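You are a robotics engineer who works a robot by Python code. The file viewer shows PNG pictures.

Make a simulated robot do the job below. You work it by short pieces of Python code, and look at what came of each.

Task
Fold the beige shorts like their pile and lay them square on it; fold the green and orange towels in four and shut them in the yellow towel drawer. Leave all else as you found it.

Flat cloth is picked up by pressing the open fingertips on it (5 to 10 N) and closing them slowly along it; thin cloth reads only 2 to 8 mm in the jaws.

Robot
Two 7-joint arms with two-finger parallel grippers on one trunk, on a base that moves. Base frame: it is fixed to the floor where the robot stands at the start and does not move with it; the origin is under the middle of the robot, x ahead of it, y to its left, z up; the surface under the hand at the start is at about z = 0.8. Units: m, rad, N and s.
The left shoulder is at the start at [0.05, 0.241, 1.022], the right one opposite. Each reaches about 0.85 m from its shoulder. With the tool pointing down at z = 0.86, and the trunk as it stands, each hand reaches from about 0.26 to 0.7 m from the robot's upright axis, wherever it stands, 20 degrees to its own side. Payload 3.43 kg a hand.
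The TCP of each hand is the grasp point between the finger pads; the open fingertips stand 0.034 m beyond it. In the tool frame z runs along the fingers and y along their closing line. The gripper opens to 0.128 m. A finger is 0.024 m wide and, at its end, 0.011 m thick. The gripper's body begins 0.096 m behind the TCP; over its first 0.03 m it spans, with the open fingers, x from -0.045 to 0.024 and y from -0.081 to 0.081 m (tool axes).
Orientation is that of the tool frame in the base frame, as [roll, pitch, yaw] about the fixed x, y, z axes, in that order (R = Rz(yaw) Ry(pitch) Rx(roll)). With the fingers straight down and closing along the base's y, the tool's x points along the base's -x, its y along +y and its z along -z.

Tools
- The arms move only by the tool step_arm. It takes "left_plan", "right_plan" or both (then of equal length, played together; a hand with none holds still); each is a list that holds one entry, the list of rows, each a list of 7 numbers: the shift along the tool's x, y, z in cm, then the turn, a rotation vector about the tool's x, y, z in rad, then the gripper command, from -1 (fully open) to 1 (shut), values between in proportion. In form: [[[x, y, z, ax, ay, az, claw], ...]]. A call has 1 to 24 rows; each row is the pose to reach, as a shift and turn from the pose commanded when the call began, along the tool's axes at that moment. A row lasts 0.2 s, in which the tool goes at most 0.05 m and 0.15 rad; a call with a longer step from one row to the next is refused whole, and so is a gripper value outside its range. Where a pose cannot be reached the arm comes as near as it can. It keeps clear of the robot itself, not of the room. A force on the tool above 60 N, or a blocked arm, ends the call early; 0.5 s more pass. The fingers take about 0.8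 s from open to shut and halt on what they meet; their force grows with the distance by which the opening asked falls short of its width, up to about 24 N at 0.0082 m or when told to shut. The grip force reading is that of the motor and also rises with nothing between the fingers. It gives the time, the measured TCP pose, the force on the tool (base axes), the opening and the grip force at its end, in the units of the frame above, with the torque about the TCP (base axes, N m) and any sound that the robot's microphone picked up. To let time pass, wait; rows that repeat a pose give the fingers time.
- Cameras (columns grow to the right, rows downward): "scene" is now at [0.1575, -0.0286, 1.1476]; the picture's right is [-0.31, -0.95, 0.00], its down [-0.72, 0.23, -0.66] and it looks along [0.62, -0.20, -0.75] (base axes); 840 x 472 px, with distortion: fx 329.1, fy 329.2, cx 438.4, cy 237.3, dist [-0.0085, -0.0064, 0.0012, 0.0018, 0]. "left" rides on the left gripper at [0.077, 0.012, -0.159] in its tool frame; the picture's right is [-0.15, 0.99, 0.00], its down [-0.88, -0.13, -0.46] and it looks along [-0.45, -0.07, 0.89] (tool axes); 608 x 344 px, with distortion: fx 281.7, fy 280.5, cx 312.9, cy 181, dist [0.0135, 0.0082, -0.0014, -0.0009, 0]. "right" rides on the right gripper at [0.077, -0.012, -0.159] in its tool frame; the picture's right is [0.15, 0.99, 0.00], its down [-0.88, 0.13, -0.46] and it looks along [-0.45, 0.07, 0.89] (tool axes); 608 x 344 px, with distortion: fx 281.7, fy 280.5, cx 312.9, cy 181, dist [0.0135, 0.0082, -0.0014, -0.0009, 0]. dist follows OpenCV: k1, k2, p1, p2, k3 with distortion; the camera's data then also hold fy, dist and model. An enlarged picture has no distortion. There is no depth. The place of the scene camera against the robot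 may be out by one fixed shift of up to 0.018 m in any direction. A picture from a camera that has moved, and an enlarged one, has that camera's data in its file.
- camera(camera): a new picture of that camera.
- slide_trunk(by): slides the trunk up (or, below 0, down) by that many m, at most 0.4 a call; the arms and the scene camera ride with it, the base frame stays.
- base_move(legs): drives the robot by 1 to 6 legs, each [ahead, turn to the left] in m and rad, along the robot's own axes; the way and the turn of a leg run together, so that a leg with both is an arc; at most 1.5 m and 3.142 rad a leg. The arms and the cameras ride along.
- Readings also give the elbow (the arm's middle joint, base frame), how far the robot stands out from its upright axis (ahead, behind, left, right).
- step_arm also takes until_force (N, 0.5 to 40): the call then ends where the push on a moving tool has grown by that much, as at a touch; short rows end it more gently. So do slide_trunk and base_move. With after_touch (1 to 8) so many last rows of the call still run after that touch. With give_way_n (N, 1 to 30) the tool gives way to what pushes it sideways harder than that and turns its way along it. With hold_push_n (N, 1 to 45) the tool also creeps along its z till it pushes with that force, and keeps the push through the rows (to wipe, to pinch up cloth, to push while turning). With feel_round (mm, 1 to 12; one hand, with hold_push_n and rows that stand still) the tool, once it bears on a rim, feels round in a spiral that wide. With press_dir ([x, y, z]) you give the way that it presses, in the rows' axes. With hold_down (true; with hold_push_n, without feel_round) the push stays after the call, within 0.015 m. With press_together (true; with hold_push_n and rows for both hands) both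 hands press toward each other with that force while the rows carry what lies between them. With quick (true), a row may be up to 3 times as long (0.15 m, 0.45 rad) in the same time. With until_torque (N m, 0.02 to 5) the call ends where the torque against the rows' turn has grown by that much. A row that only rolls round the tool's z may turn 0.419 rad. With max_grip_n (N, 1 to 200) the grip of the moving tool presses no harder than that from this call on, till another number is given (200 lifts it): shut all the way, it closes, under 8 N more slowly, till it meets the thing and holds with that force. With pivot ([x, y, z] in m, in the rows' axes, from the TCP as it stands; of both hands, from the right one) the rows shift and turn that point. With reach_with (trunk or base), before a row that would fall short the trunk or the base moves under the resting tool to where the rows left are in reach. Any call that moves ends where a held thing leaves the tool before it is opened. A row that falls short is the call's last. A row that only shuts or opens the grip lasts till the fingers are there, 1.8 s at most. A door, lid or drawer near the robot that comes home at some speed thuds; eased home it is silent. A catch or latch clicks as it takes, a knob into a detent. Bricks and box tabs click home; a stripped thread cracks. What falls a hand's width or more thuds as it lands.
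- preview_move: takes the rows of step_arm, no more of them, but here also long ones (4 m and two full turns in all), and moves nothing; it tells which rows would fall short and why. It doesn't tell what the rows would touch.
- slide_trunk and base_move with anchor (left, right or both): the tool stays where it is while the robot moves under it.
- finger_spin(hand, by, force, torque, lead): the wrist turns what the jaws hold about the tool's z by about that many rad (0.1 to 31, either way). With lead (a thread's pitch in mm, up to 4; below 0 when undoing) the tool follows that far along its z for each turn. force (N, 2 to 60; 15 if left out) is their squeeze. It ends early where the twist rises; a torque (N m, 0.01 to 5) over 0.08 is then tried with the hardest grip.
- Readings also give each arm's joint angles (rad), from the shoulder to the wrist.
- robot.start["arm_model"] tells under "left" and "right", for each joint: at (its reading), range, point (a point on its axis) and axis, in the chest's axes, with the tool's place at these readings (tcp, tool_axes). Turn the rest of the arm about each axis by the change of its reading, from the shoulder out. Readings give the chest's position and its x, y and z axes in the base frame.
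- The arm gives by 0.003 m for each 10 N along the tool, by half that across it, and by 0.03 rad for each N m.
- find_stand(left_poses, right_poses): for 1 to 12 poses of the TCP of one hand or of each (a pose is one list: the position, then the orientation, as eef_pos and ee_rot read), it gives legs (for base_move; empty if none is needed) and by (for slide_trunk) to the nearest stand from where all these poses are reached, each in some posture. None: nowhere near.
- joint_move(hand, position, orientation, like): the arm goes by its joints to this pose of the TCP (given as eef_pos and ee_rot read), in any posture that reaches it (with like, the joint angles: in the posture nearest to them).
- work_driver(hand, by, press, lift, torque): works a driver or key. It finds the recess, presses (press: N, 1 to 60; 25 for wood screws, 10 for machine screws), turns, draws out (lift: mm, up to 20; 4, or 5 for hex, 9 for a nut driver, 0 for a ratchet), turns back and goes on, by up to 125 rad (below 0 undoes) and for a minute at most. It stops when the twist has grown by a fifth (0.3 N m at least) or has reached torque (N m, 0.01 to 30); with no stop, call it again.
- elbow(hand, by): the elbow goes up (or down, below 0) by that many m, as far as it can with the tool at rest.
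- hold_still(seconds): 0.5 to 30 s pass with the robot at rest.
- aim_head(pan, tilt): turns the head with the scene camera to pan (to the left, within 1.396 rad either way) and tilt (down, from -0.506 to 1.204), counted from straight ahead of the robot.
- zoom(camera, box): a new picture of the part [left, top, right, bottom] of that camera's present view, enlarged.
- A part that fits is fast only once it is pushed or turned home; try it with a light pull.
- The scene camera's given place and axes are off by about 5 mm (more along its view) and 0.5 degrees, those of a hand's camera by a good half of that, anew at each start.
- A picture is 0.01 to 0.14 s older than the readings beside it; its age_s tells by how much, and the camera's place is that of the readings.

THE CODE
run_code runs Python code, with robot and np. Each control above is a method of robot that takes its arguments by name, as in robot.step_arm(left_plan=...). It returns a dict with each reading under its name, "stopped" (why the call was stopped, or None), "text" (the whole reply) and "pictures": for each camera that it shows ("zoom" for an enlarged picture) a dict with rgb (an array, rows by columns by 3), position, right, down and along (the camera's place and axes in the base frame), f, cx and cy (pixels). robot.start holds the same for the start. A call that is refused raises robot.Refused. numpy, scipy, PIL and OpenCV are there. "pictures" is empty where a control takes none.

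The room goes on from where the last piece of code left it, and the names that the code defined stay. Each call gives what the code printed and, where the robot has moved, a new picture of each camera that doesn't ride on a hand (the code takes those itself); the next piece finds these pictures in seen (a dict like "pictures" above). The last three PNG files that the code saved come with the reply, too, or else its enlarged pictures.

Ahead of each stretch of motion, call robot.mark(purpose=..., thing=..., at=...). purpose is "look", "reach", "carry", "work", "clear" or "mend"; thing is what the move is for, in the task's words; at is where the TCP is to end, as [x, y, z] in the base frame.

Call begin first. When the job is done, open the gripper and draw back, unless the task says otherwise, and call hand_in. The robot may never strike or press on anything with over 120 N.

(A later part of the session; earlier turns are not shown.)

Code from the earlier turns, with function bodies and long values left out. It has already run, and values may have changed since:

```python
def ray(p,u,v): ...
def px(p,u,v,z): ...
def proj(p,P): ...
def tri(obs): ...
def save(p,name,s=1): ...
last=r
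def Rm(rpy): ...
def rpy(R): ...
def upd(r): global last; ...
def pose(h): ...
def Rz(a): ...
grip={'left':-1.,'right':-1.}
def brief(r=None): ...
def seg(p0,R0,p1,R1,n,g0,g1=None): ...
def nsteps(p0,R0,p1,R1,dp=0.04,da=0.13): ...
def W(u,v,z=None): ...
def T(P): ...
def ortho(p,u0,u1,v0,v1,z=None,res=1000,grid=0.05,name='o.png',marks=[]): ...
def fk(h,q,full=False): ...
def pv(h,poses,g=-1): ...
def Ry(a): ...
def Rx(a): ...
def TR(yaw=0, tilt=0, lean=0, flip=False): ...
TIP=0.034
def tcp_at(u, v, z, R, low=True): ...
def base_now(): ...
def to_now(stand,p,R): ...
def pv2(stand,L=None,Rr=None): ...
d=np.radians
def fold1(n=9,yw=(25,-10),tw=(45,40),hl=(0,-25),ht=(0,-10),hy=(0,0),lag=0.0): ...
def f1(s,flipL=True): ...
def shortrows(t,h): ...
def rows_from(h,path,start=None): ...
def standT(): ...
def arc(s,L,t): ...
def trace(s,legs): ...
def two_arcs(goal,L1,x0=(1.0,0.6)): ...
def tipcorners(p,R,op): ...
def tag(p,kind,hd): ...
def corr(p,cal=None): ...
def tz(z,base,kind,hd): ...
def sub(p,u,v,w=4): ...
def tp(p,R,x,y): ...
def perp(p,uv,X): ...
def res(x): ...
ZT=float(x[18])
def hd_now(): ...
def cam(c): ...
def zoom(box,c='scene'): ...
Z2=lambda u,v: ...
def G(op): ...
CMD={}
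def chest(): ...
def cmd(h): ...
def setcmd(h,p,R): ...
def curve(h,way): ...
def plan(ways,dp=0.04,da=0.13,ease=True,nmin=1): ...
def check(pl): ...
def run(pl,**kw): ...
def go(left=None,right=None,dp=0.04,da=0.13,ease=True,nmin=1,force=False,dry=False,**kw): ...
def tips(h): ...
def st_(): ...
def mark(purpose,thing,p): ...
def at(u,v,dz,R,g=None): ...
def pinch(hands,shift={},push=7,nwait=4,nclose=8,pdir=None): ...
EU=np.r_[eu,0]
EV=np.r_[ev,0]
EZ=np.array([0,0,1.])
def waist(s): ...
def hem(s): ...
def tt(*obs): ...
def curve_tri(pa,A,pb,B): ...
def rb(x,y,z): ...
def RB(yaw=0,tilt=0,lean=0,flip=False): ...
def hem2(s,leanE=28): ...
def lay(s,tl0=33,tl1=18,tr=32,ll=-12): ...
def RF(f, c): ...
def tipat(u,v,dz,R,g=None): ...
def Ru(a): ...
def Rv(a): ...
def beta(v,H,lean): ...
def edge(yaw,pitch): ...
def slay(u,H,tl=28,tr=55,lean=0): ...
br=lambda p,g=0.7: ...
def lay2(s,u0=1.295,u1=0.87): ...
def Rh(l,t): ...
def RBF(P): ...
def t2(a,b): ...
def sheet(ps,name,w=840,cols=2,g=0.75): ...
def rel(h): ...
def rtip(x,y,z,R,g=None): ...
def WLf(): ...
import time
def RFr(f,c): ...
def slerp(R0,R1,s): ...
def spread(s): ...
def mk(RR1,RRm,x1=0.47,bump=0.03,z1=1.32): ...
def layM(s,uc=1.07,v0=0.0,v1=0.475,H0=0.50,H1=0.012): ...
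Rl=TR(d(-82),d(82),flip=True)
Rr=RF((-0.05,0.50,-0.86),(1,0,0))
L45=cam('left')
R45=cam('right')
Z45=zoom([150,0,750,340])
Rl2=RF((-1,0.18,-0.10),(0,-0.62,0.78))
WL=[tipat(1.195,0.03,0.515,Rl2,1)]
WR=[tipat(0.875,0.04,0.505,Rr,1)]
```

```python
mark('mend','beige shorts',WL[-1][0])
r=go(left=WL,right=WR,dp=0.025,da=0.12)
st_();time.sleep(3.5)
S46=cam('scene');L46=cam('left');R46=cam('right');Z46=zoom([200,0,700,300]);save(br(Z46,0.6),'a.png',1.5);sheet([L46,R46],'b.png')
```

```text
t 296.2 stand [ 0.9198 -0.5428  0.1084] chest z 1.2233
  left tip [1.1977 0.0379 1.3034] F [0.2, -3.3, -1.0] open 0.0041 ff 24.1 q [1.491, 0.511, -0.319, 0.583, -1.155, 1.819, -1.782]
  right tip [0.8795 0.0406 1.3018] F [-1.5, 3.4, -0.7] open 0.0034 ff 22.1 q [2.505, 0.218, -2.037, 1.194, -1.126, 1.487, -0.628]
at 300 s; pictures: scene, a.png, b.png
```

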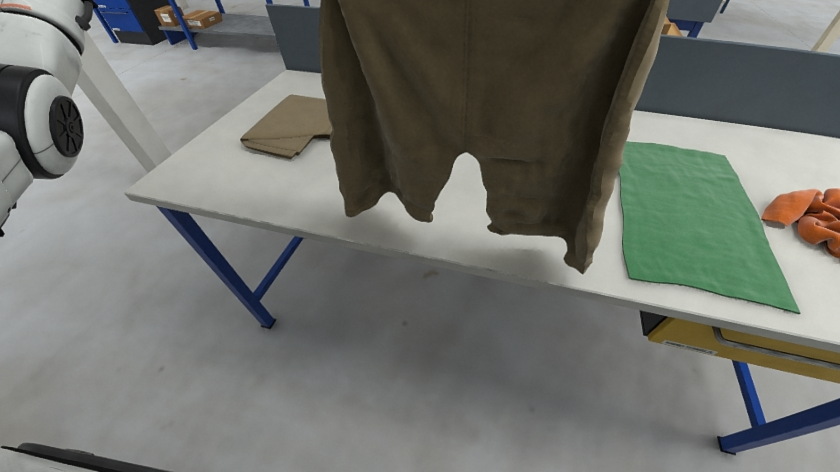

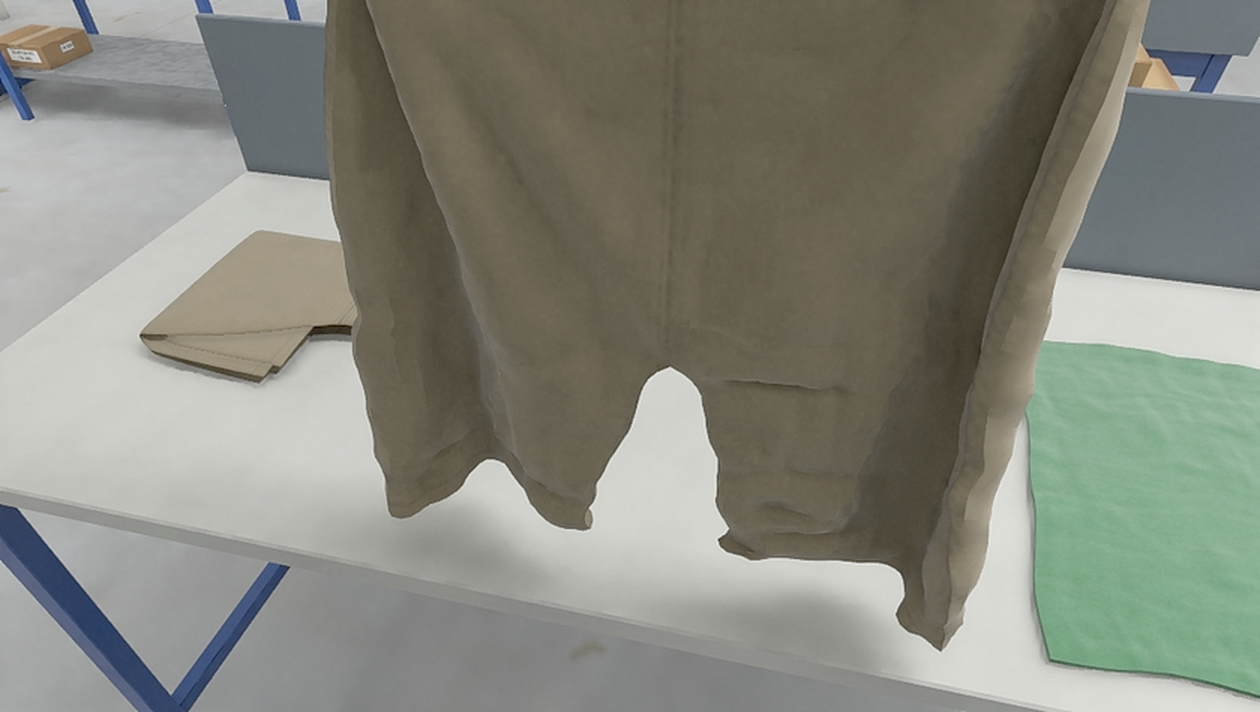

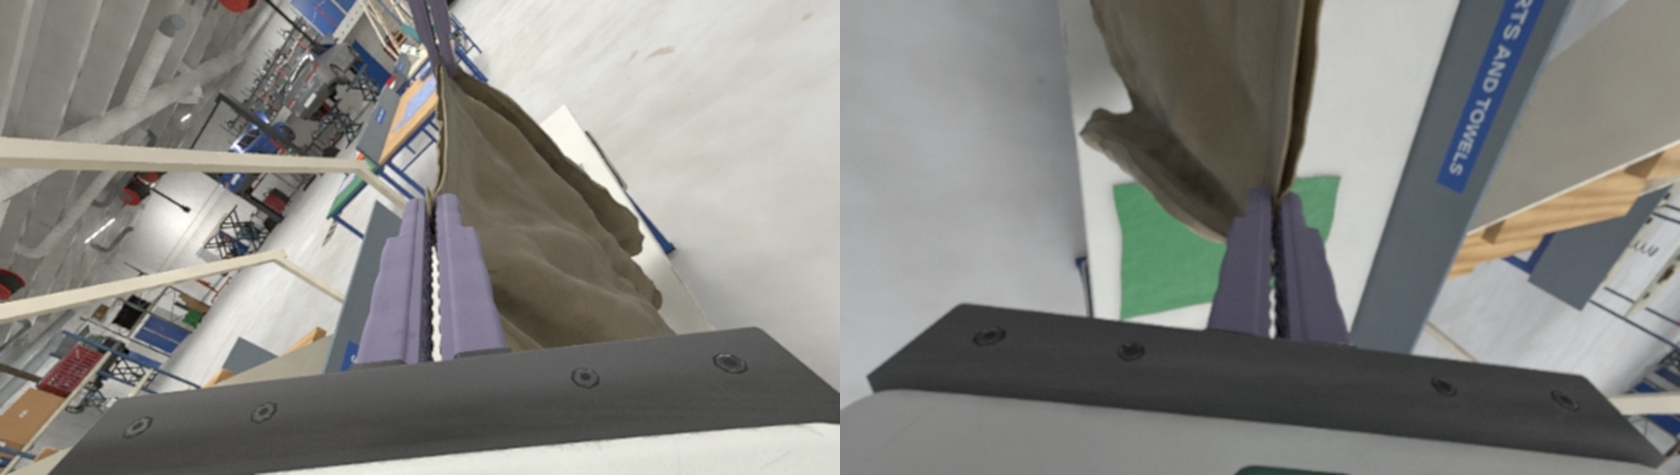

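```python
uc=1.05
RlA=RF((-0.72,0.58,-0.38),(0,-0.15,1));RrA=RF((0.0,0.66,-0.75),(1,0,0))
WLA=[tipat(1.203,0.075,0.45,slerp(Rl2,RlA,0.4),1),tipat(uc+0.16,0.195,0.325,RlA,1)]
WRA=[tipat(0.883,0.08,0.44,slerp(Rr,RrA,0.4),1),tipat(uc-0.16,0.195,0.315,RrA,1)]
go(left=WLA,right=WRA,dry=True)
legs=two_arcs((0.985,-0.225,d(17)),0.16,(0.1,0.16));print(legs, arc(standT(),0.325,d(11)))
stB=(0.985,-0.225,d(17))
RlB=RF((-0.45,0.42,-0.79),(-0.2,1,0.3));RrB=RF((-0.1,0.33,-0.94),(1,0,0))
def layB(s):
    v=0.195+(0.47-0.195)*s;H=0.32+(0.015-0.32)*s
    return tipat(uc+0.16+0.003*s,v+0.005*s,H+0.005*(1-s),slerp(RlA,RlB,s),1),tipat(uc-0.16-0.003*s,v-0.005*s,H-0.005*(1-s),slerp(RrA,RrB,s),1)
P=[layB(s) for s in np.linspace(0,1,7)]
print(pv2(stB,[p[0][:2] for p in P],[p[1][:2] for p in P]))
```

```text
8 rows: every row is in reach
[[0.16, 0.09248701336914047], [0.1648804521455691, 0.09585879189110894]] [ 0.9856 -0.225   0.3003]
left hand would fall short: row 7 (row 7: the arm is stretched; short by 0.041 m and 0.087 rad; no clear posture reaches the last pose from here; it does with the base 0.1 m ahead and 0.0 to the left; with reach_with the robot looks for a place from which the rows are in reach)
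right hand would fall short: row 1, 2 (row 1: joint 4 at its end (1 is at the shoulder); short by 0.027 m and 0.017 rad; another posture of the arm reaches the last pose; with reach_with the robot looks for a place from which the rows are in reach)
at 301 s; pictures: scene
```

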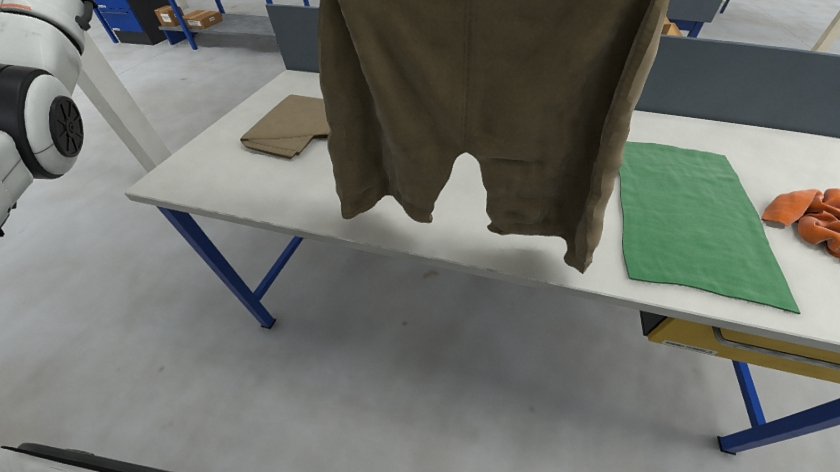

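```python
RrA=RF((0.08,0.53,-0.85),(1,0,0));vA=0.205
WLA=[tipat(1.203,0.075,0.45,slerp(Rl2,RlA,0.4),1),tipat(uc+0.16,vA,0.315,RlA,1)]
WRA=[tipat(0.883,0.08,0.44,slerp(Rr,RrA,0.4),1),tipat(uc-0.16,vA,0.305,RrA,1)]
go(left=WLA,right=WRA,dry=True)
stB=arc(standT(),0.315,d(9));print(stB)
RlB=RF((-0.33,0.60,-0.73),(-0.2,1,0.6));RrB=RF((-0.05,0.36,-0.93),(1,0,0))
def layB(s):
    v=vA+(0.465-vA)*s;H=0.31+(0.015-0.31)*s
    return tipat(uc+0.16+0.003*s,v+0.005*s,H+0.005*(1-s),slerp(RlA,RlB,s),1),tipat(uc-0.16-0.003*s,v-0.005*s,H-0.005*(1-s),slerp(RrA,RrB,s),1)
P=[layB(s) for s in np.linspace(0,1,7)]
print(pv2(tuple(stB),[p[0][:2] for p in P],[p[1][:2] for p in P]))
```

```text
8 rows: left hand would fall short: row 8 (row 8: the arm is stretched; short by 0.017 m and 0.035 rad; no clear posture reaches the last pose from here; it does with the base 0.1 m ahead and 0.0 to the left; it does with the tool turned by [0.0, -0.105, 0.244] rad about the base axes; with reach_with the robot looks for a place from which the rows are in reach)
[ 0.9783 -0.2336  0.2654]
every row is in reach
at 301 s; pictures: scene
```

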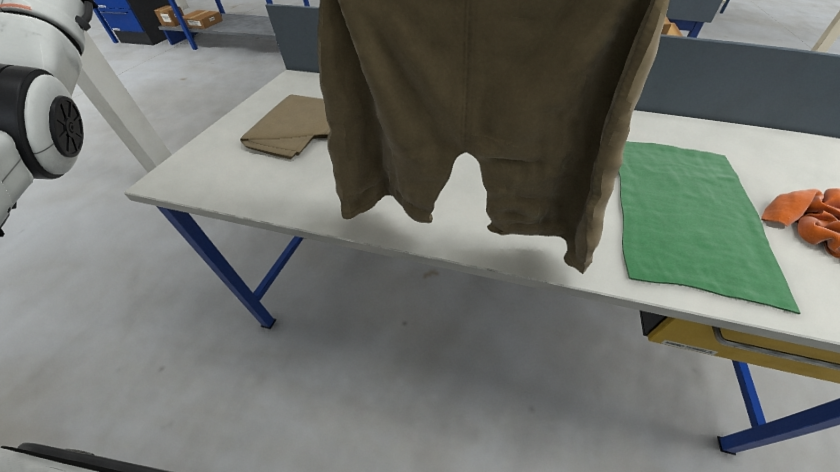

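```python
RlA=RF((-0.64,0.68,-0.36),(0,-0.1,1))
WLA=[tipat(1.203,0.075,0.45,slerp(Rl2,RlA,0.35),1),tipat(uc+0.16,vA,0.315,RlA,1)]
mark('mend','beige shorts',WLA[-1][0])
r=go(left=WLA,right=WRA,dp=0.025,da=0.1)
st_()
Z47=zoom([200,0,700,300]);save(br(Z47,0.6),'a.png',1.5)
```

```text
t 304.2 stand [ 0.9198 -0.5429  0.1084] chest z 1.2235
  left tip [1.2136 0.2023 1.1021] F [-0.8, -5.0, -0.2] open 0.0041 ff 23.5 q [1.241, 0.457, -0.532, 0.707, -1.494, 1.094, -1.107]
  right tip [0.8853 0.205  1.1021] F [0.4, 4.2, -1.0] open 0.0034 ff 22.9 q [1.981, 0.15, -2.112, 0.857, -1.279, 1.037, -0.812]
at 304 s; pictures: scene, a.png
```

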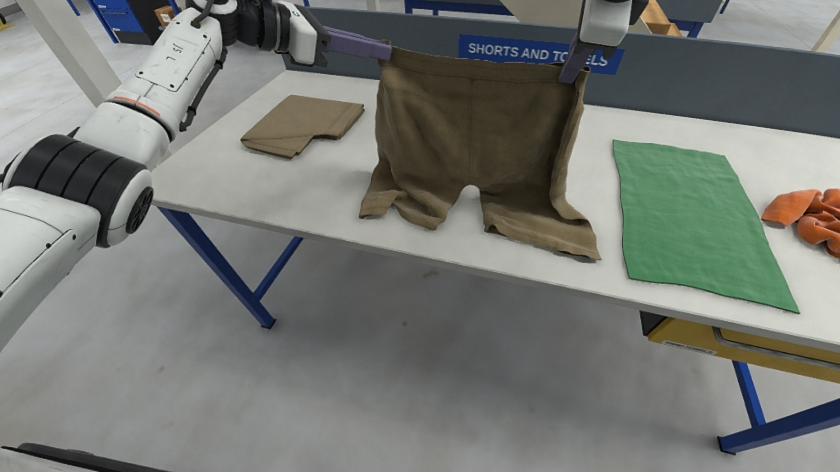

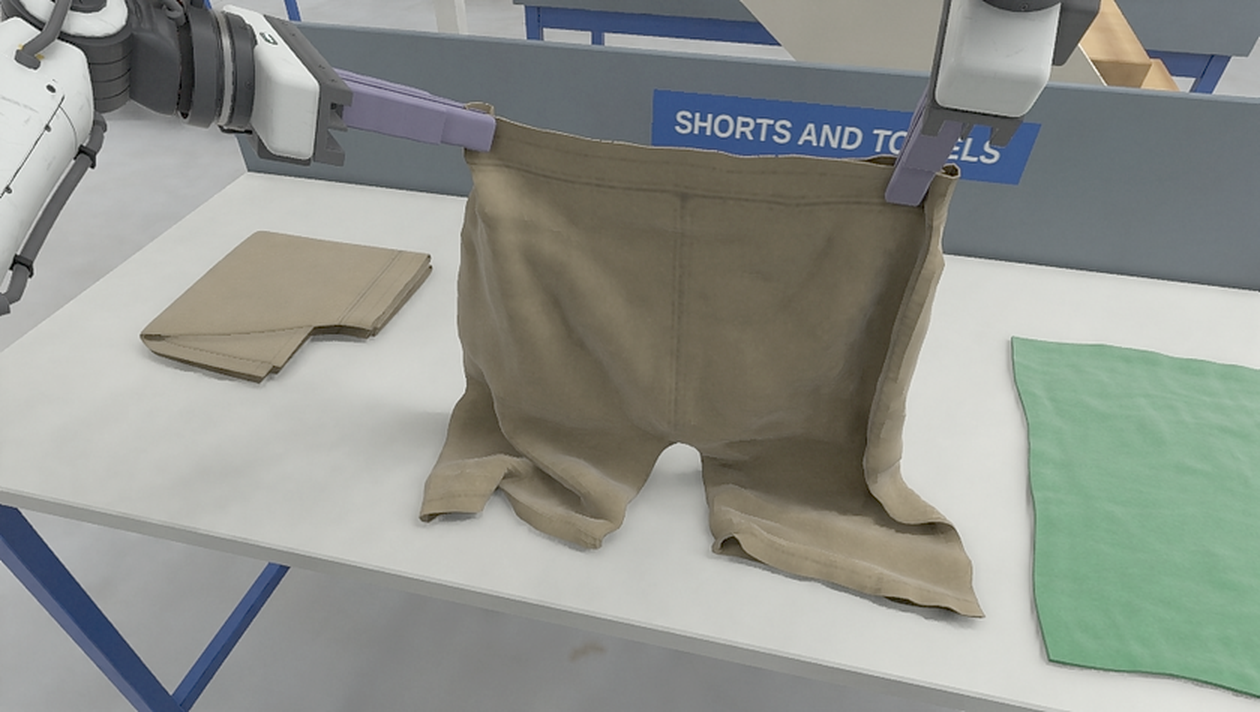

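```python
for x,y in [(420,520),(600,547),(714,552),(984,616),(680,443)]: print(T(px(Z47,x/1.5,y/1.5,ZT+0.004)))
mark('mend','beige shorts',cmd('left')[0])
r=upd(robot.base_move(legs=[[0.315,float(d(9))]],anchor='both'));print(r['stopped']);CMD.clear();st_()
```

```text
[1.2683 0.0649 0.8032]
[1.0883 0.0751 0.8032]
[0.9828 0.0961 0.8032]
[0.7416 0.0815 0.8032]
[1.0445 0.2428 0.8032]
None
t 311.3 stand [ 0.9783 -0.2411  0.2744] chest z 1.2233
  left tip [1.2163 0.1982 1.1019] F [1.7, -5.3, -1.6] open 0.0041 ff 24.4 q [0.506, 0.981, -0.333, 2.189, -1.592, 0.876, -0.342]
  right tip [0.8878 0.2025 1.1023] F [-0.2, 3.1, -0.6] open 0.0034 ff 22.5 q [2.777, 0.773, -2.344, 2.466, -1.496, 1.114, 0.15]
at 311 s; pictures: scene
```

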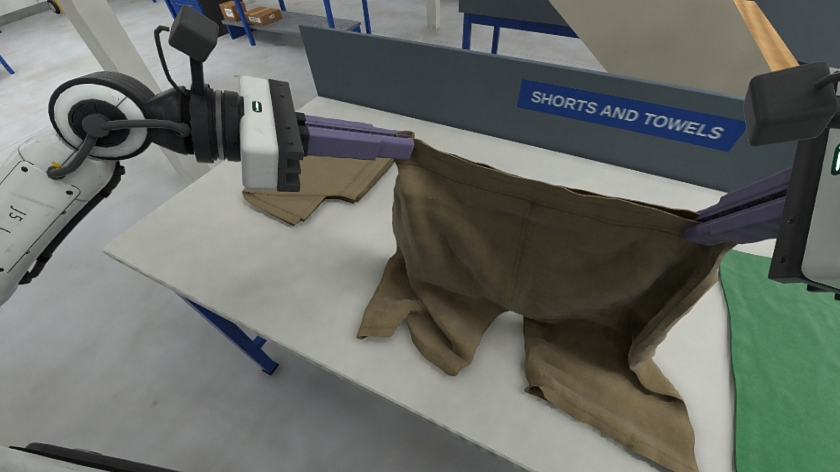

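```python
mark('mend','beige shorts',cmd('left')[0]+0.05*EV)
r=upd(robot.base_move(legs=[[0.05,0.0]]));print(r['stopped']);st_()
pl_=T(cmd('left')[0]+cmd('left')[1][:,2]*TIP);pr_=T(cmd('right')[0]+cmd('right')[1][:,2]*TIP);print(pl_,pr_)
uc=1.058
def layB(s):
    e=np.array([uc+0.163,0.535,ZT+0.014]);f=np.array([uc-0.163,0.512,ZT+0.012])
    b=np.array([0,0.015,0])*np.sin(np.pi*s)
    a=pl_+(e-pl_)*s+b;c=pr_+(f-pr_)*s+b
    return tipat(a[0],a[1],a[2]-ZT,slerp(RlA,RlB,s),1),tipat(c[0],c[1],c[2]-ZT,slerp(RrA,RrB,s),1)
P=[layB(s) for s in np.linspace(0,1,6)[1:]]
go(left=[p[0] for p in P],right=[p[1] for p in P],dry=True)
```

```text
None
t 312.6 stand [ 0.994  -0.1904  0.2804] chest z 1.2233
  left tip [1.2298 0.2465 1.1019] F [0.5, -4.8, -1.4] open 0.0041 ff 24.5 q [0.508, 0.981, -0.335, 2.189, -1.593, 0.878, -0.34]
  right tip [0.9018 0.2507 1.1018] F [-1.2, 2.9, -0.2] open 0.0034 ff 22.1 q [2.775, 0.771, -2.344, 2.466, -1.497, 1.114, 0.152]
[1.2263 0.2491 1.1131] [0.907  0.2504 1.1021]
12 rows: left hand would fall short: row 12 (row 12: the arm is stretched; short by 0.014 m and 0.017 rad; the last pose is in reach with the trunk moved by -0.05 m; with reach_with the robot looks for a place from which the rows are in reach)
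at 313 s; pictures: scene
```

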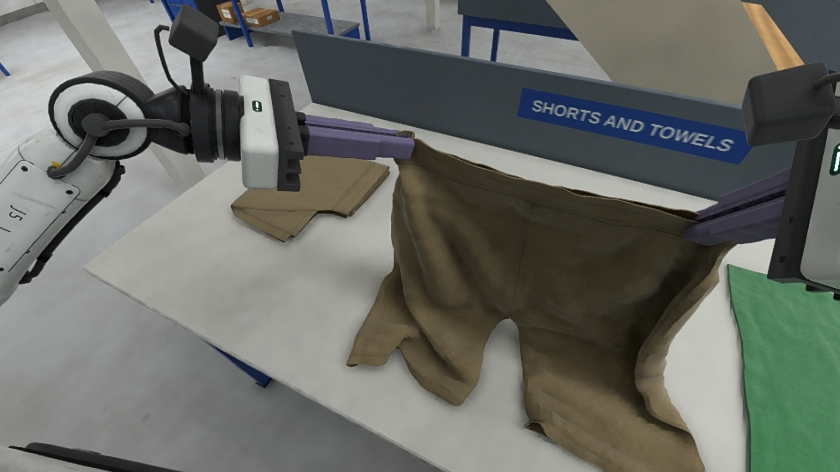

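```python
mark('mend','beige shorts',cmd('left')[0])
r=upd(robot.slide_trunk(by=-0.12,anchor='both'));print(r['stopped']);CMD.clear();st_()
pl_=T(cmd('left')[0]+cmd('left')[1][:,2]*TIP);pr_=T(cmd('right')[0]+cmd('right')[1][:,2]*TIP)
RlB=RF((-0.33,0.56,-0.76),(-0.2,1,0.6));RrB=RF((-0.05,0.30,-0.95),(1,0,0))
P=[layB(s) for s in np.linspace(0,1,6)[1:]]
mark('mend','beige shorts',P[-1][0][0])
r=go(left=[p[0] for p in P],right=[p[1] for p in P],dp=0.03);st_()
S48=cam('scene');L48=cam('left');R48=cam('right');ortho(S48,0.65,1.45,-0.03,0.62,name='a.png');sheet([L48,R48],'b.png')
```

```text
None
t 314.9 stand [ 0.994  -0.1902  0.2804] chest z 1.1061
  left tip [1.2296 0.2457 1.1029] F [1.7, -5.1, -0.7] open 0.0041 ff 23.8 q [0.923, 0.929, -0.353, 2.126, -1.506, 1.124, -0.12]
  right tip [0.9022 0.2504 1.1019] F [-2.0, 2.4, 0.4] open 0.0034 ff 22.4 q [2.936, 0.785, -2.185, 2.208, -1.141, 1.335, -0.161]
t 318.2 stand [ 0.9941 -0.1902  0.2804] chest z 1.103
  left tip [1.2185 0.5249 0.808 ] F [-2.9, -7.4, 2.5] open 0.0043 ff 24.4 q [1.285, 0.007, -0.862, 0.454, -1.946, 0.976, -0.305]
  right tip [0.8997 0.5106 0.811 ] F [2.4, 3.1, 1.6] open 0.0034 ff 22.6 q [1.833, 0.524, -2.19, 1.206, -1.456, 1.056, -0.621]
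at 318 s; pictures: scene, a.png, b.png
```

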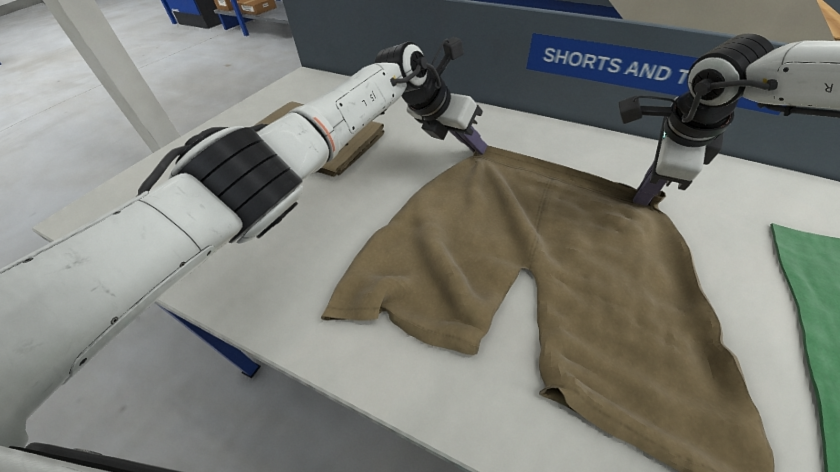

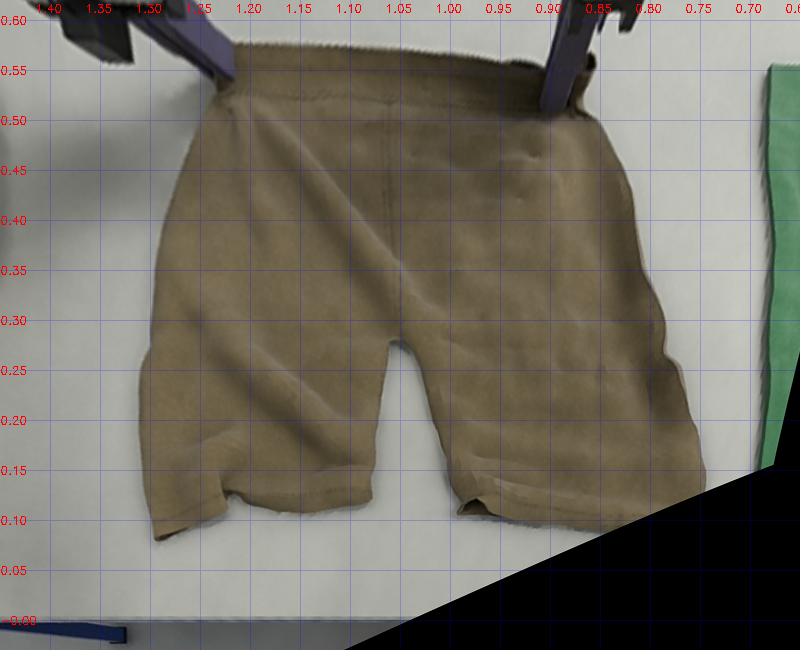

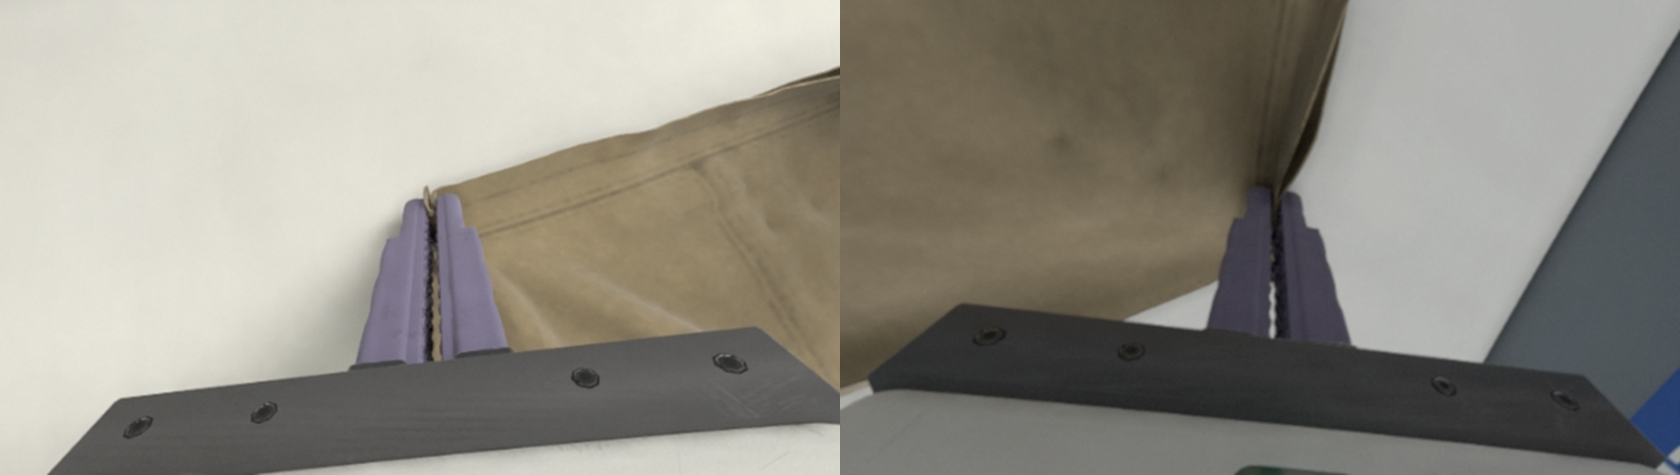

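```python
pL,RL=cmd('left');pR,RR=cmd('right')
RH=TR(d(0),0,flip=True);RW=TR(d(18),d(40),flip=True)
g0=G(0.038)
WL=[(pL+0.002*EZ,RL,G(0.03)),(pL+0.045*EZ+0.01*EU,RL,g0),tipat(1.30,0.33,0.12,slerp(RL,RH,0.5),g0),at(1.28,0.11,0.06,RH,g0)]
WR=[(pR+0.002*EZ+0.008*EV,RR,G(0.035)),(pR+0.035*EZ+0.03*EV,RR,g0),tipat(1.02,0.54,0.09,slerp(RR,RW,0.55),g0),at(1.22,0.53,0.05,RW,g0)]
go(left=WL,right=WR,dry=True)
print(pv2(None,None,[at(1.22,0.53,0.05,RW)[:2],at(1.235,0.54,-0.005,RW)[:2]]))
```

```text
18 rows: every row is in reach
right hand would fall short: row 2 (row 2: the arm would meet the robot's body; short by 0.034 m and 0.0 rad; no clear posture reaches the last pose from here; it does with the base 0.1 m ahead and 0.0 to the left; with reach_with the robot looks for a place from which the rows are in reach)
at 318 s; pictures: scene
```

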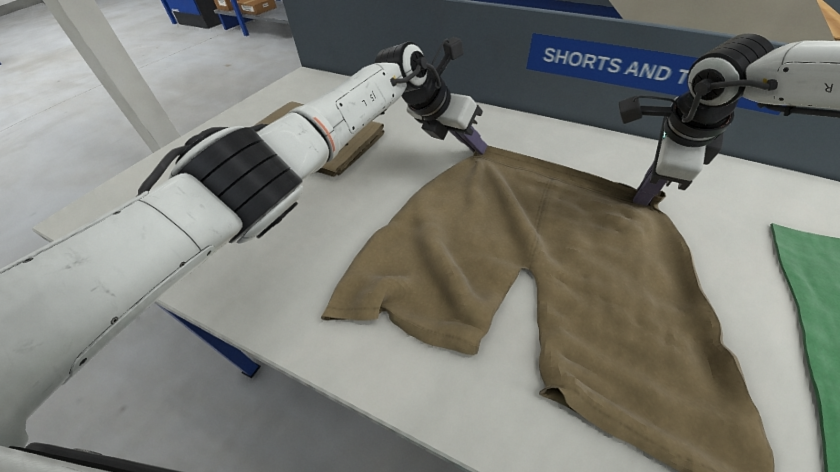

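```python
print(pv2(None,[at(1.28,0.11,0.06,RH)[:2]]*2+[at(1.28,0.11,-0.005,RH)[:2]],[cmd('right'),at(1.22,0.53,0.05,RW)[:2],at(1.235,0.54,-0.005,RW)[:2]]))
RHe=RF((-0.25,0,-0.97),(0,1,0));RWe=RF((0.45,0.45,-0.77),(0,1,0.5))
print(pv2(None,[at(1.28,0.11,0.06,RH)[:2],at(1.22,0.11,0.18,RH)[:2],at(1.05,0.12,0.26,RH)[:2]],[cmd('right'),at(1.18,0.53,0.11,RW)[:2],at(1.06,0.53,0.155,RW)[:2]]))
print(pv2((0.994,-0.19,d(-6)),[at(1.05,0.12,0.26,RH)[:2],at(0.88,0.11,0.19,RHe)[:2],at(0.77,0.10,0.012,RHe)[:2]],[at(1.06,0.53,0.155,RW)[:2],at(0.95,0.53,0.11,RWe)[:2],at(0.885,0.53,0.012,RWe)[:2]]))
```

```text
right hand would fall short: row 3 (row 3: the arm would meet the robot's body; short by 0.034 m and 0.0 rad; no clear posture reaches the last pose from here; it does with the base 0.1 m ahead and 0.0 to the left; with reach_with the robot looks for a place from which the rows are in reach)
every row is in reach
right hand would fall short: row 1 (row 1: the arm would meet the robot's body; short by 0.01 m and 0.017 rad; another posture of the arm reaches the last pose; with reach_with the robot looks for a place from which the rows are in reach)
at 318 s; pictures: scene
```

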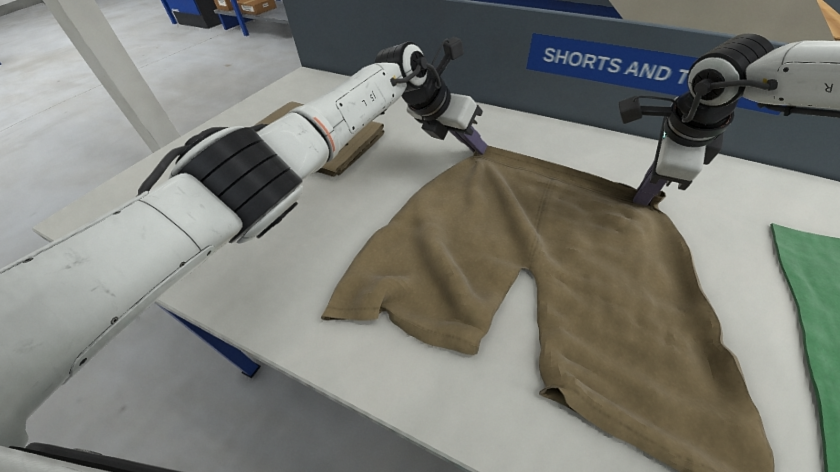

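```python
for yaw,tl in [(30,42),(35,45),(25,48),(40,40),(45,45)]:
    RW=TR(d(yaw),d(tl),flip=True)
    print(yaw,tl,pv2(None,[at(1.28,0.11,0.06,RH)[:2]]*2+[at(1.28,0.11,-0.005,RH)[:2]],[cmd('right'),at(1.22,0.53,0.05,RW)[:2],at(1.235,0.54,-0.005,RW)[:2]])[:150])
```

```text
30 42 every row is in reach
35 45 every row is in reach
25 48 every row is in reach
40 40 every row is in reach
45 45 every row is in reach
at 318 s; pictures: scene
```

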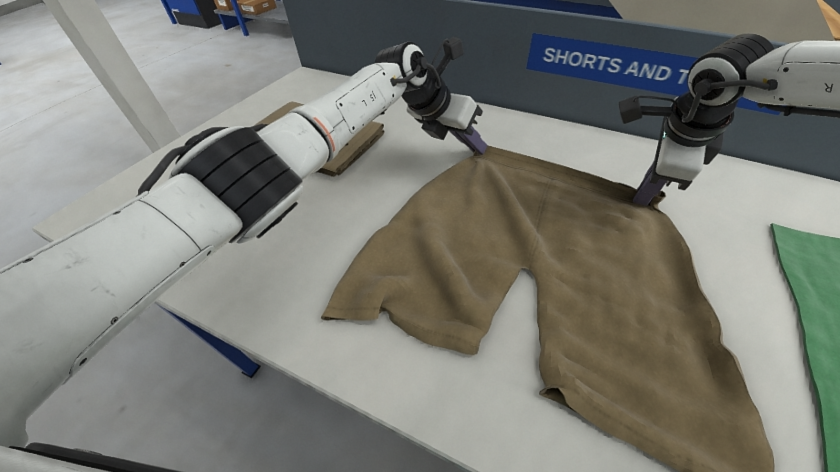

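```python
RW=TR(d(30),d(42),flip=True)
WL=[(pL+0.002*EZ,RL,G(0.03)),(pL+0.045*EZ+0.01*EU,RL,g0),tipat(1.30,0.33,0.12,slerp(RL,RH,0.5),g0),at(1.28,0.11,0.05,RH,g0)]
WR=[(pR+0.002*EZ+0.008*EV,RR,G(0.035)),(pR+0.035*EZ+0.03*EV,RR,g0),tipat(1.02,0.54,0.09,slerp(RR,RW,0.55),g0),at(1.22,0.525,0.045,RW,g0)]
mark('reach','beige shorts',WR[-1][0])
r=go(left=WL,right=WR);st_()
S49=cam('scene');L49=cam('left');R49=cam('right');ortho(S49,0.65,1.45,-0.03,0.62,name='a.png')
ortho(L49,1.15,1.42,0.0,0.25,z=ZT+0.004,res=3000,grid=0.02,name='b.png');ortho(R49,1.10,1.35,0.42,0.65,z=ZT+0.005,res=3000,grid=0.02,name='c.png')
```

```text
t 323.3 stand [ 0.994  -0.1902  0.2804] chest z 1.1032
  left tip [1.2806 0.1107 0.8459] F [1.6, -1.6, -0.6] open 0.0371 ff 0.0 q [1.297, 0.86, -1.213, 2.162, -1.644, 1.796, 0.995]
  right tip [1.2196 0.5244 0.8443] F [-2.2, 1.0, 1.1] open 0.0362 ff 0.0 q [1.7, -0.079, -2.155, 0.77, -1.55, 0.67, 0.787]
at 323 s; pictures: scene, a.png, b.png, c.png
```

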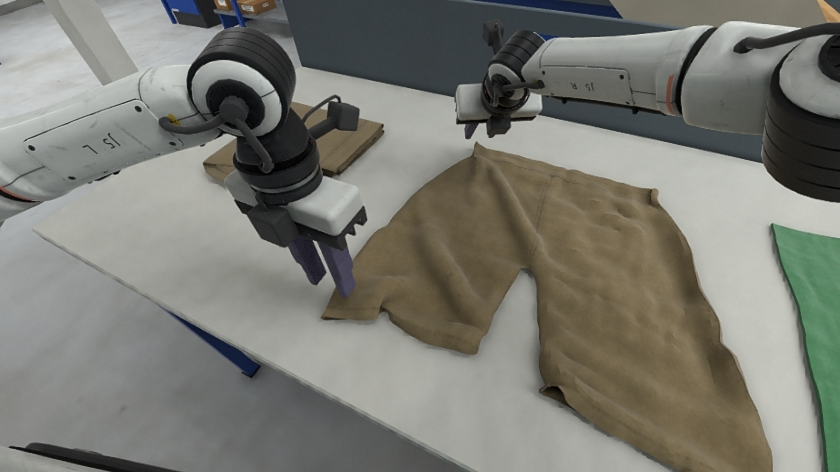

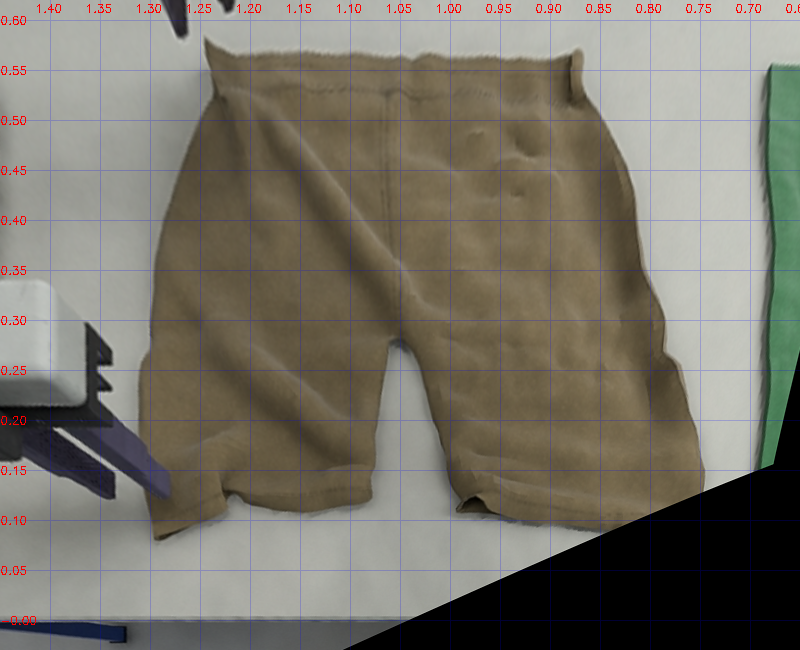

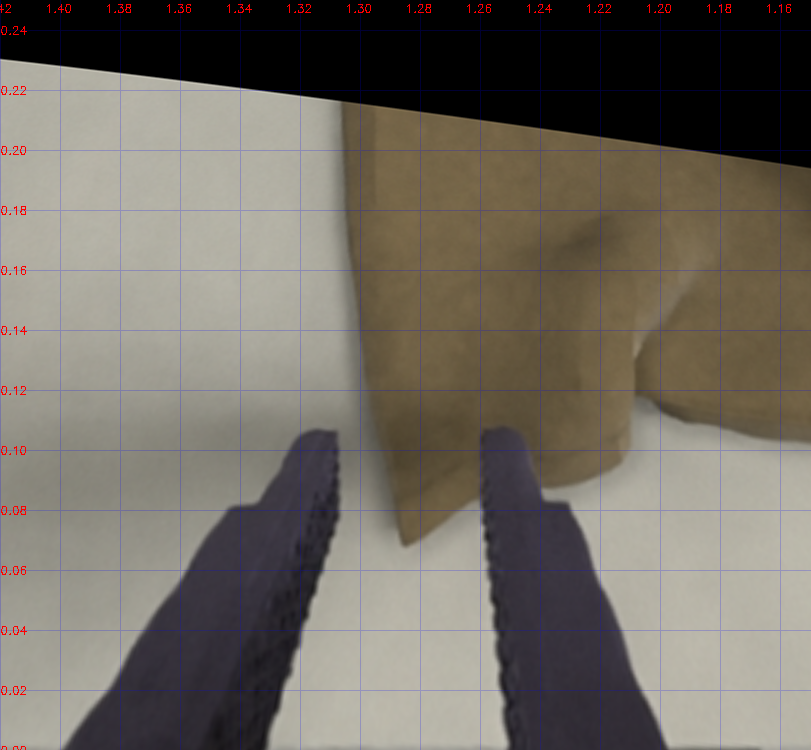

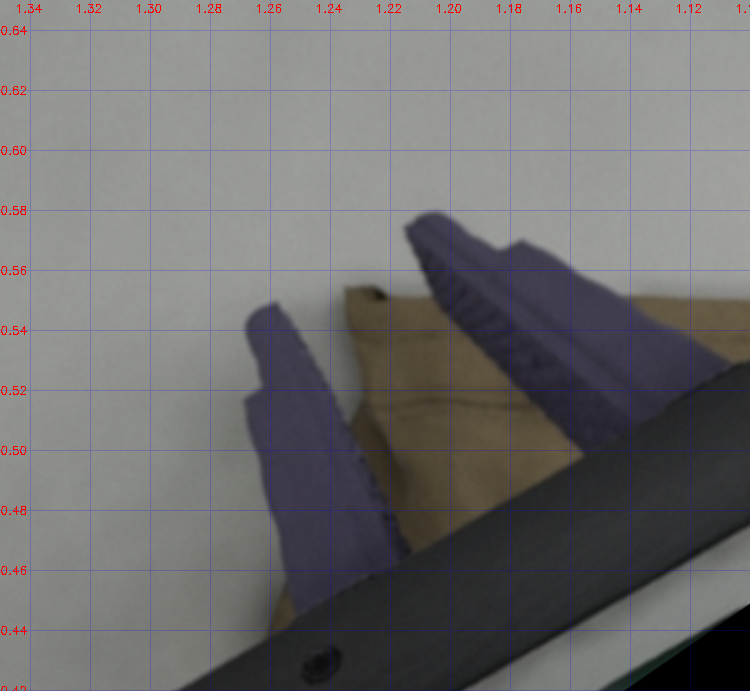

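```python
Za=zoom([430,120,570,200]);Zb=zoom([580,160,720,240]);Zc=zoom([500,330,700,450]);ZR49=zoom([240,100,420,202],'right')
sheet([Za,Zb,Zc,ZR49],'a.png')
```

```text
at 323 s; pictures: a.png
```

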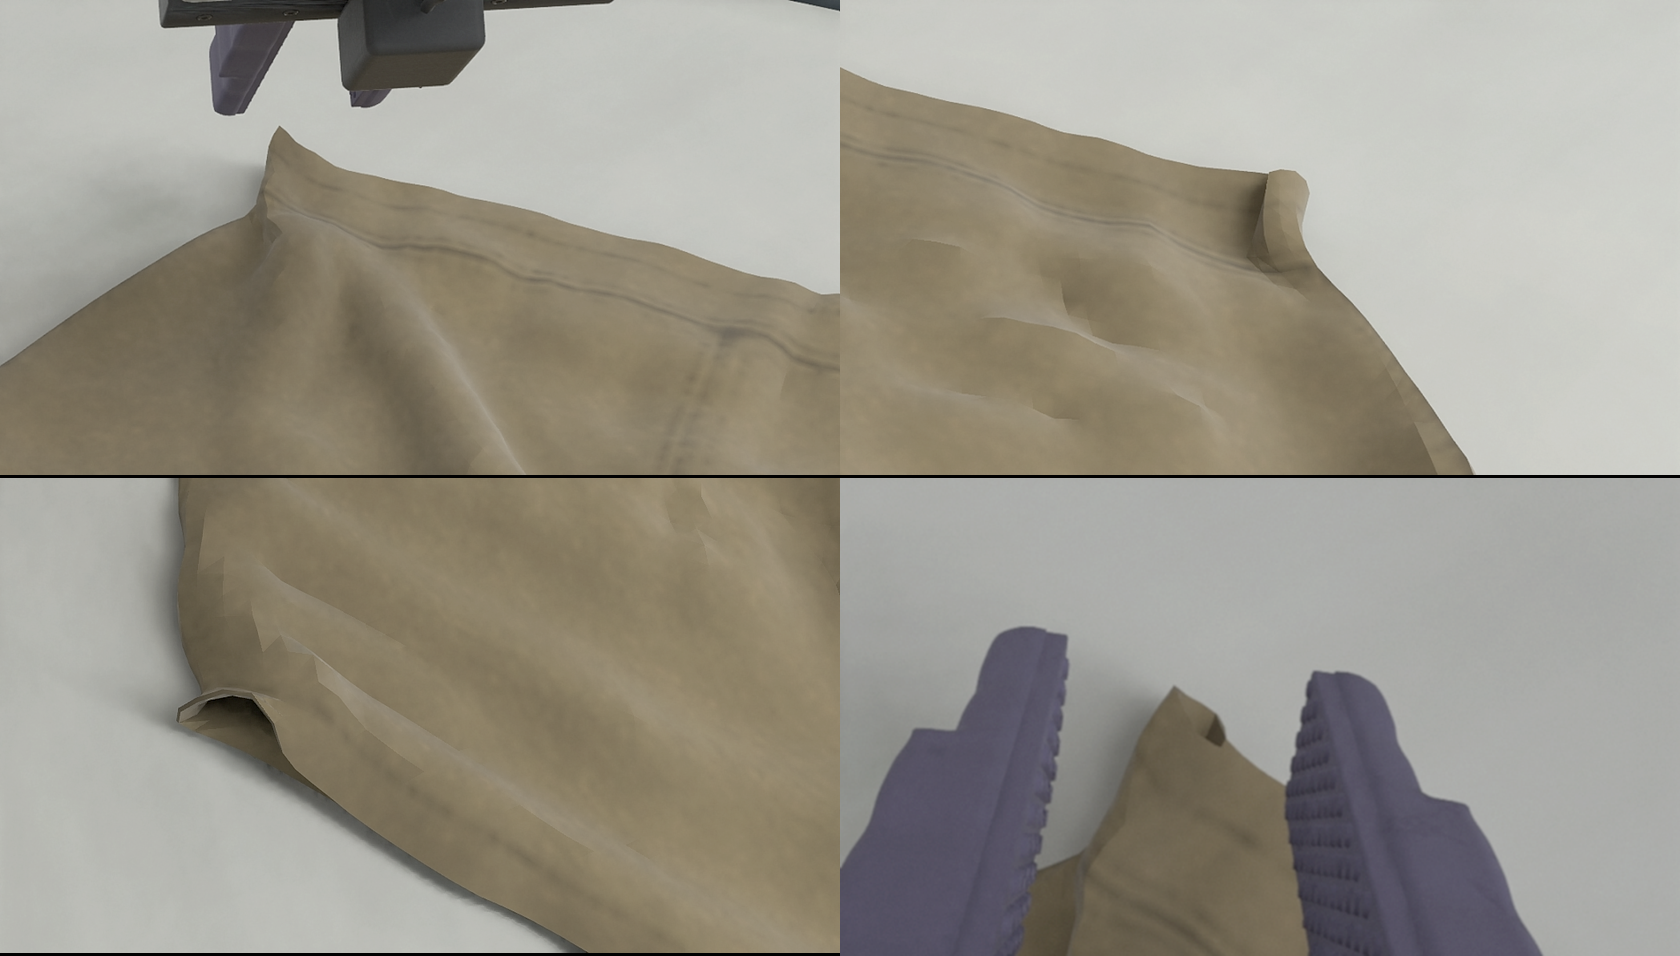

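```python
k=608/840
cA=tt((Za,280,127),(ZR49,(1175-840)*k,(687-478)*k));sA=tt((Za,266,198),(ZR49,(1085-840)*k,(865-478)*k))
wl=at(1.277,0.104,0.004,RH,g0);wr=at(1.220,0.527,0.004,RW,g0)
mark('reach','beige shorts',wr[0])
r=go(left=[wl],right=[wr],dp=0.02)
mark('work','beige shorts',wr[0])
r=pinch(['left','right'],push=6,nwait=3,nclose=7,pdir=None);st_()
L50=cam('left');R50=cam('right');sheet([zoom([220,90,420,203],'left'),zoom([220,90,420,203],'right')],'a.png')
```

```text
[1.2329 0.5475 0.0228] [0.0011 0.0011]
[1.2258 0.5127 0.0166] [0.0004 0.0004]
t 334.9 stand [ 0.994  -0.1902  0.2804] chest z 1.1033
  left tip [1.277  0.1042 0.8029] F [0.2, -1.7, 7.3] open 0.0103 ff 14.8 q [1.203, 0.874, -1.267, 2.182, -1.759, 1.719, 0.991]
  right tip [1.2211 0.5315 0.8027] F [-1.6, 1.8, 5.4] open 0.0067 ff 4.7 q [1.588, -0.12, -2.166, 0.648, -1.573, 0.611, 0.757]
at 335 s; pictures: scene, a.png
```

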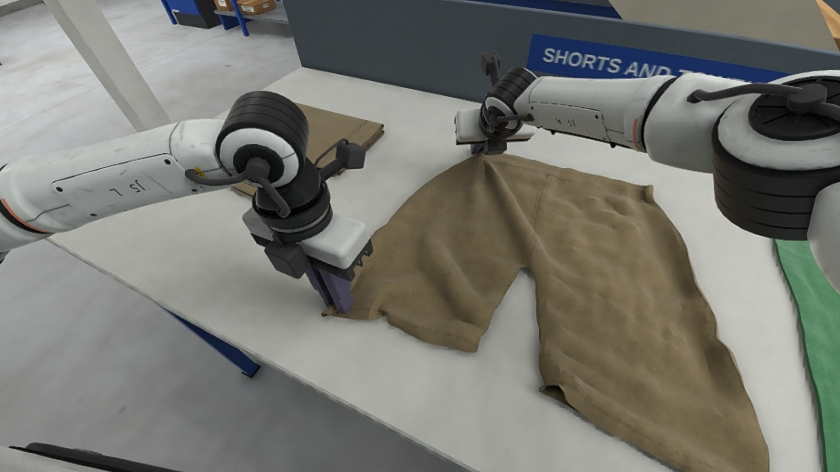

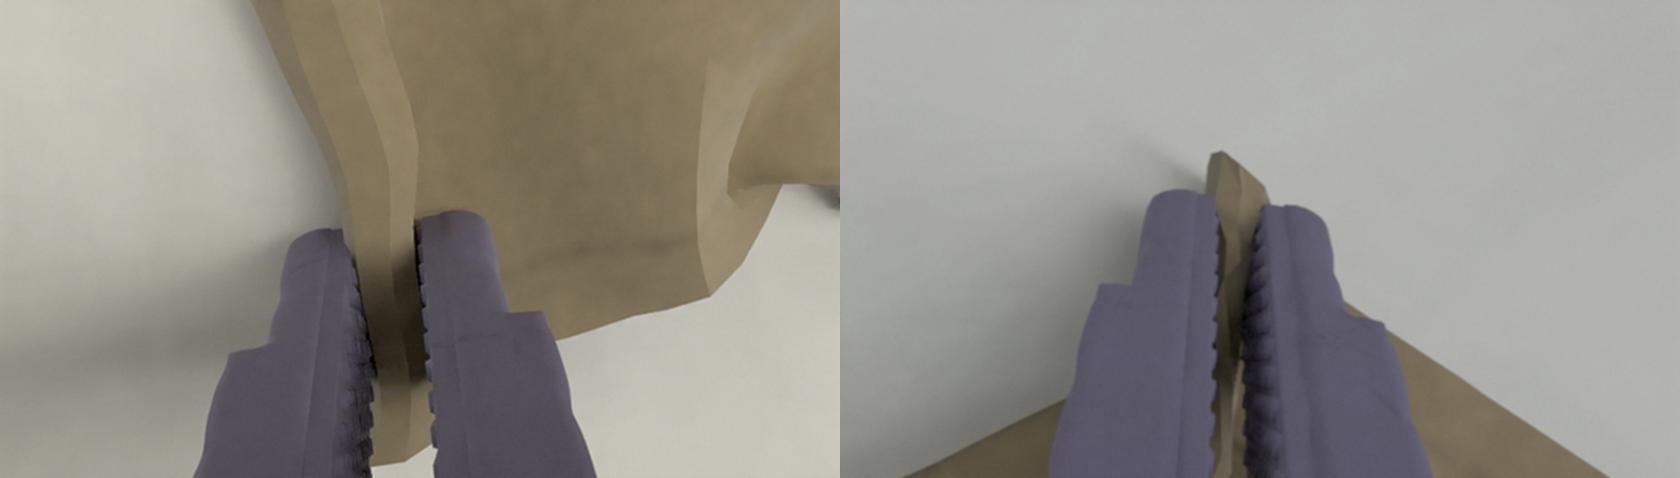

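```python
RWm=RF((0.42,0.55,-0.72),(-0.1,1,0.6))
pL,RL=cmd('left');pR,RR=cmd('right')
WL=[(pL+0.012*EZ,RL,1),tipat(1.275,0.104,0.09,RH,1),tipat(1.20,0.105,0.20,RH,1),tipat(1.03,0.11,0.255,RH,1)]
WR=[(pR+0.01*EZ,RR,1),tipat(1.205,0.53,0.06,RW,1),tipat(1.15,0.53,0.12,slerp(RW,RWm,0.4),1),tipat(1.04,0.53,0.15,RWm,1)]
print(pv2((0.994,-0.19,d(-6)),[WL[-1][:2],at(0.88,0.11,0.19,RHe)[:2],at(0.775,0.10,0.012,RHe)[:2]],[WR[-1][:2],at(0.95,0.53,0.11,RWe)[:2],at(0.885,0.53,0.012,RWe)[:2]]))
mark('work','beige shorts',WL[-1][0])
r=go(left=WL,right=WR,dp=0.03);st_()
```

```text
every row is in reach
t 338.2 stand [ 0.9941 -0.1902  0.2804] chest z 1.1037
  left tip [1.0307 0.1107 1.0512] F [0.9, -1.0, -1.4] open 0.0103 ff 14.8 q [2.093, 0.077, -1.374, 1.658, -1.016, 1.737, 1.4]
  right tip [1.0428 0.5201 0.9383] F [-3.5, 2.3, -0.5] open 0.0059 ff 2.9 q [2.0, 0.578, -2.133, 1.431, -1.538, 0.632, 1.176]
at 338 s; pictures: scene
```

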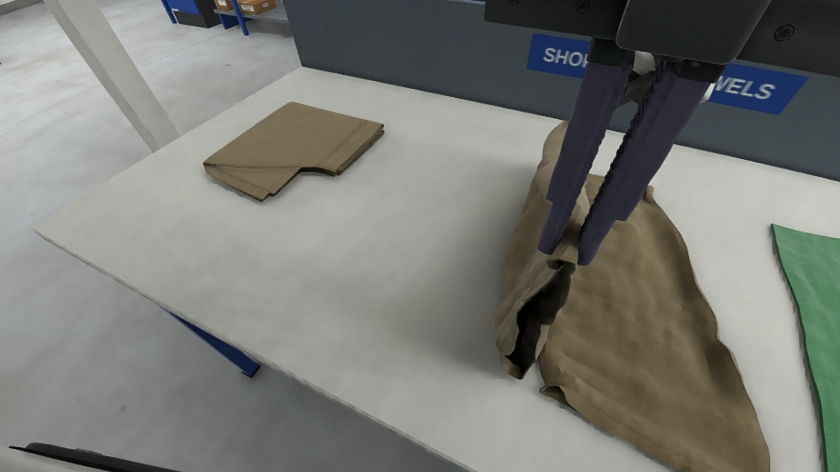

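```python
print(grip);print(last['text'])
R51=cam('right');L51=cam('left');sheet([L51,R51,zoom([220,90,420,203],'left'),zoom([220,90,420,203],'right')],'a.png')
```

```text
{'left': 1.0, 'right': 1.0}
t: 338.2
left_eef_pos: [0.871, 0.4771, 1.0852]
left_ee_rot: [-3.142, 0.009, -0.396]
left_ft_force: [0.9, -1.0, -1.4]
left_ft_torque: [0.18, 0.11, 0.15]
left_opening: 0.0103
left_finger_force: 14.8
left_joint angles: [2.093, 0.077, -1.374, 1.658, -1.016, 1.737, 1.4]
left_elbow: [0.921, 0.767, 1.262]
right_eef_pos: [1.2409, 0.3216, 0.9697]
right_ee_rot: [-2.634, -0.586, -0.522]
right_ft_force: [-3.5, 2.3, -0.5]
right_ft_torque: [-0.53, -0.32, -0.46]
right_opening: 0.0059
right_finger_force: 2.9
right_joint angles: [2.0, 0.578, -2.133, 1.431, -1.538, 0.632, 1.176]
right_elbow: [0.831, 0.131, 1.206]
left joints allow a turn about the tool's z of: [4.538, -2.094]
right joints allow a turn about the tool's z of: [1.92, -4.189]
trunk travel left (down, up): [-0.274, 0.127]
robot x, y, heading: [0.5791, 0.5573, -0.109]
stands out: [0.72, 0.28, 0.3, 0.47]
chest position: [0.5782, 0.5589, 1.1037]
chest axes: [[0.9936, -0.1127, -0.0002], [0.1127, 0.9936, -0.0003], [0.0002, 0.0003, 1.0]]
head pan, tilt: [0.152, 0.85]
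at 340 s; pictures: a.png
```

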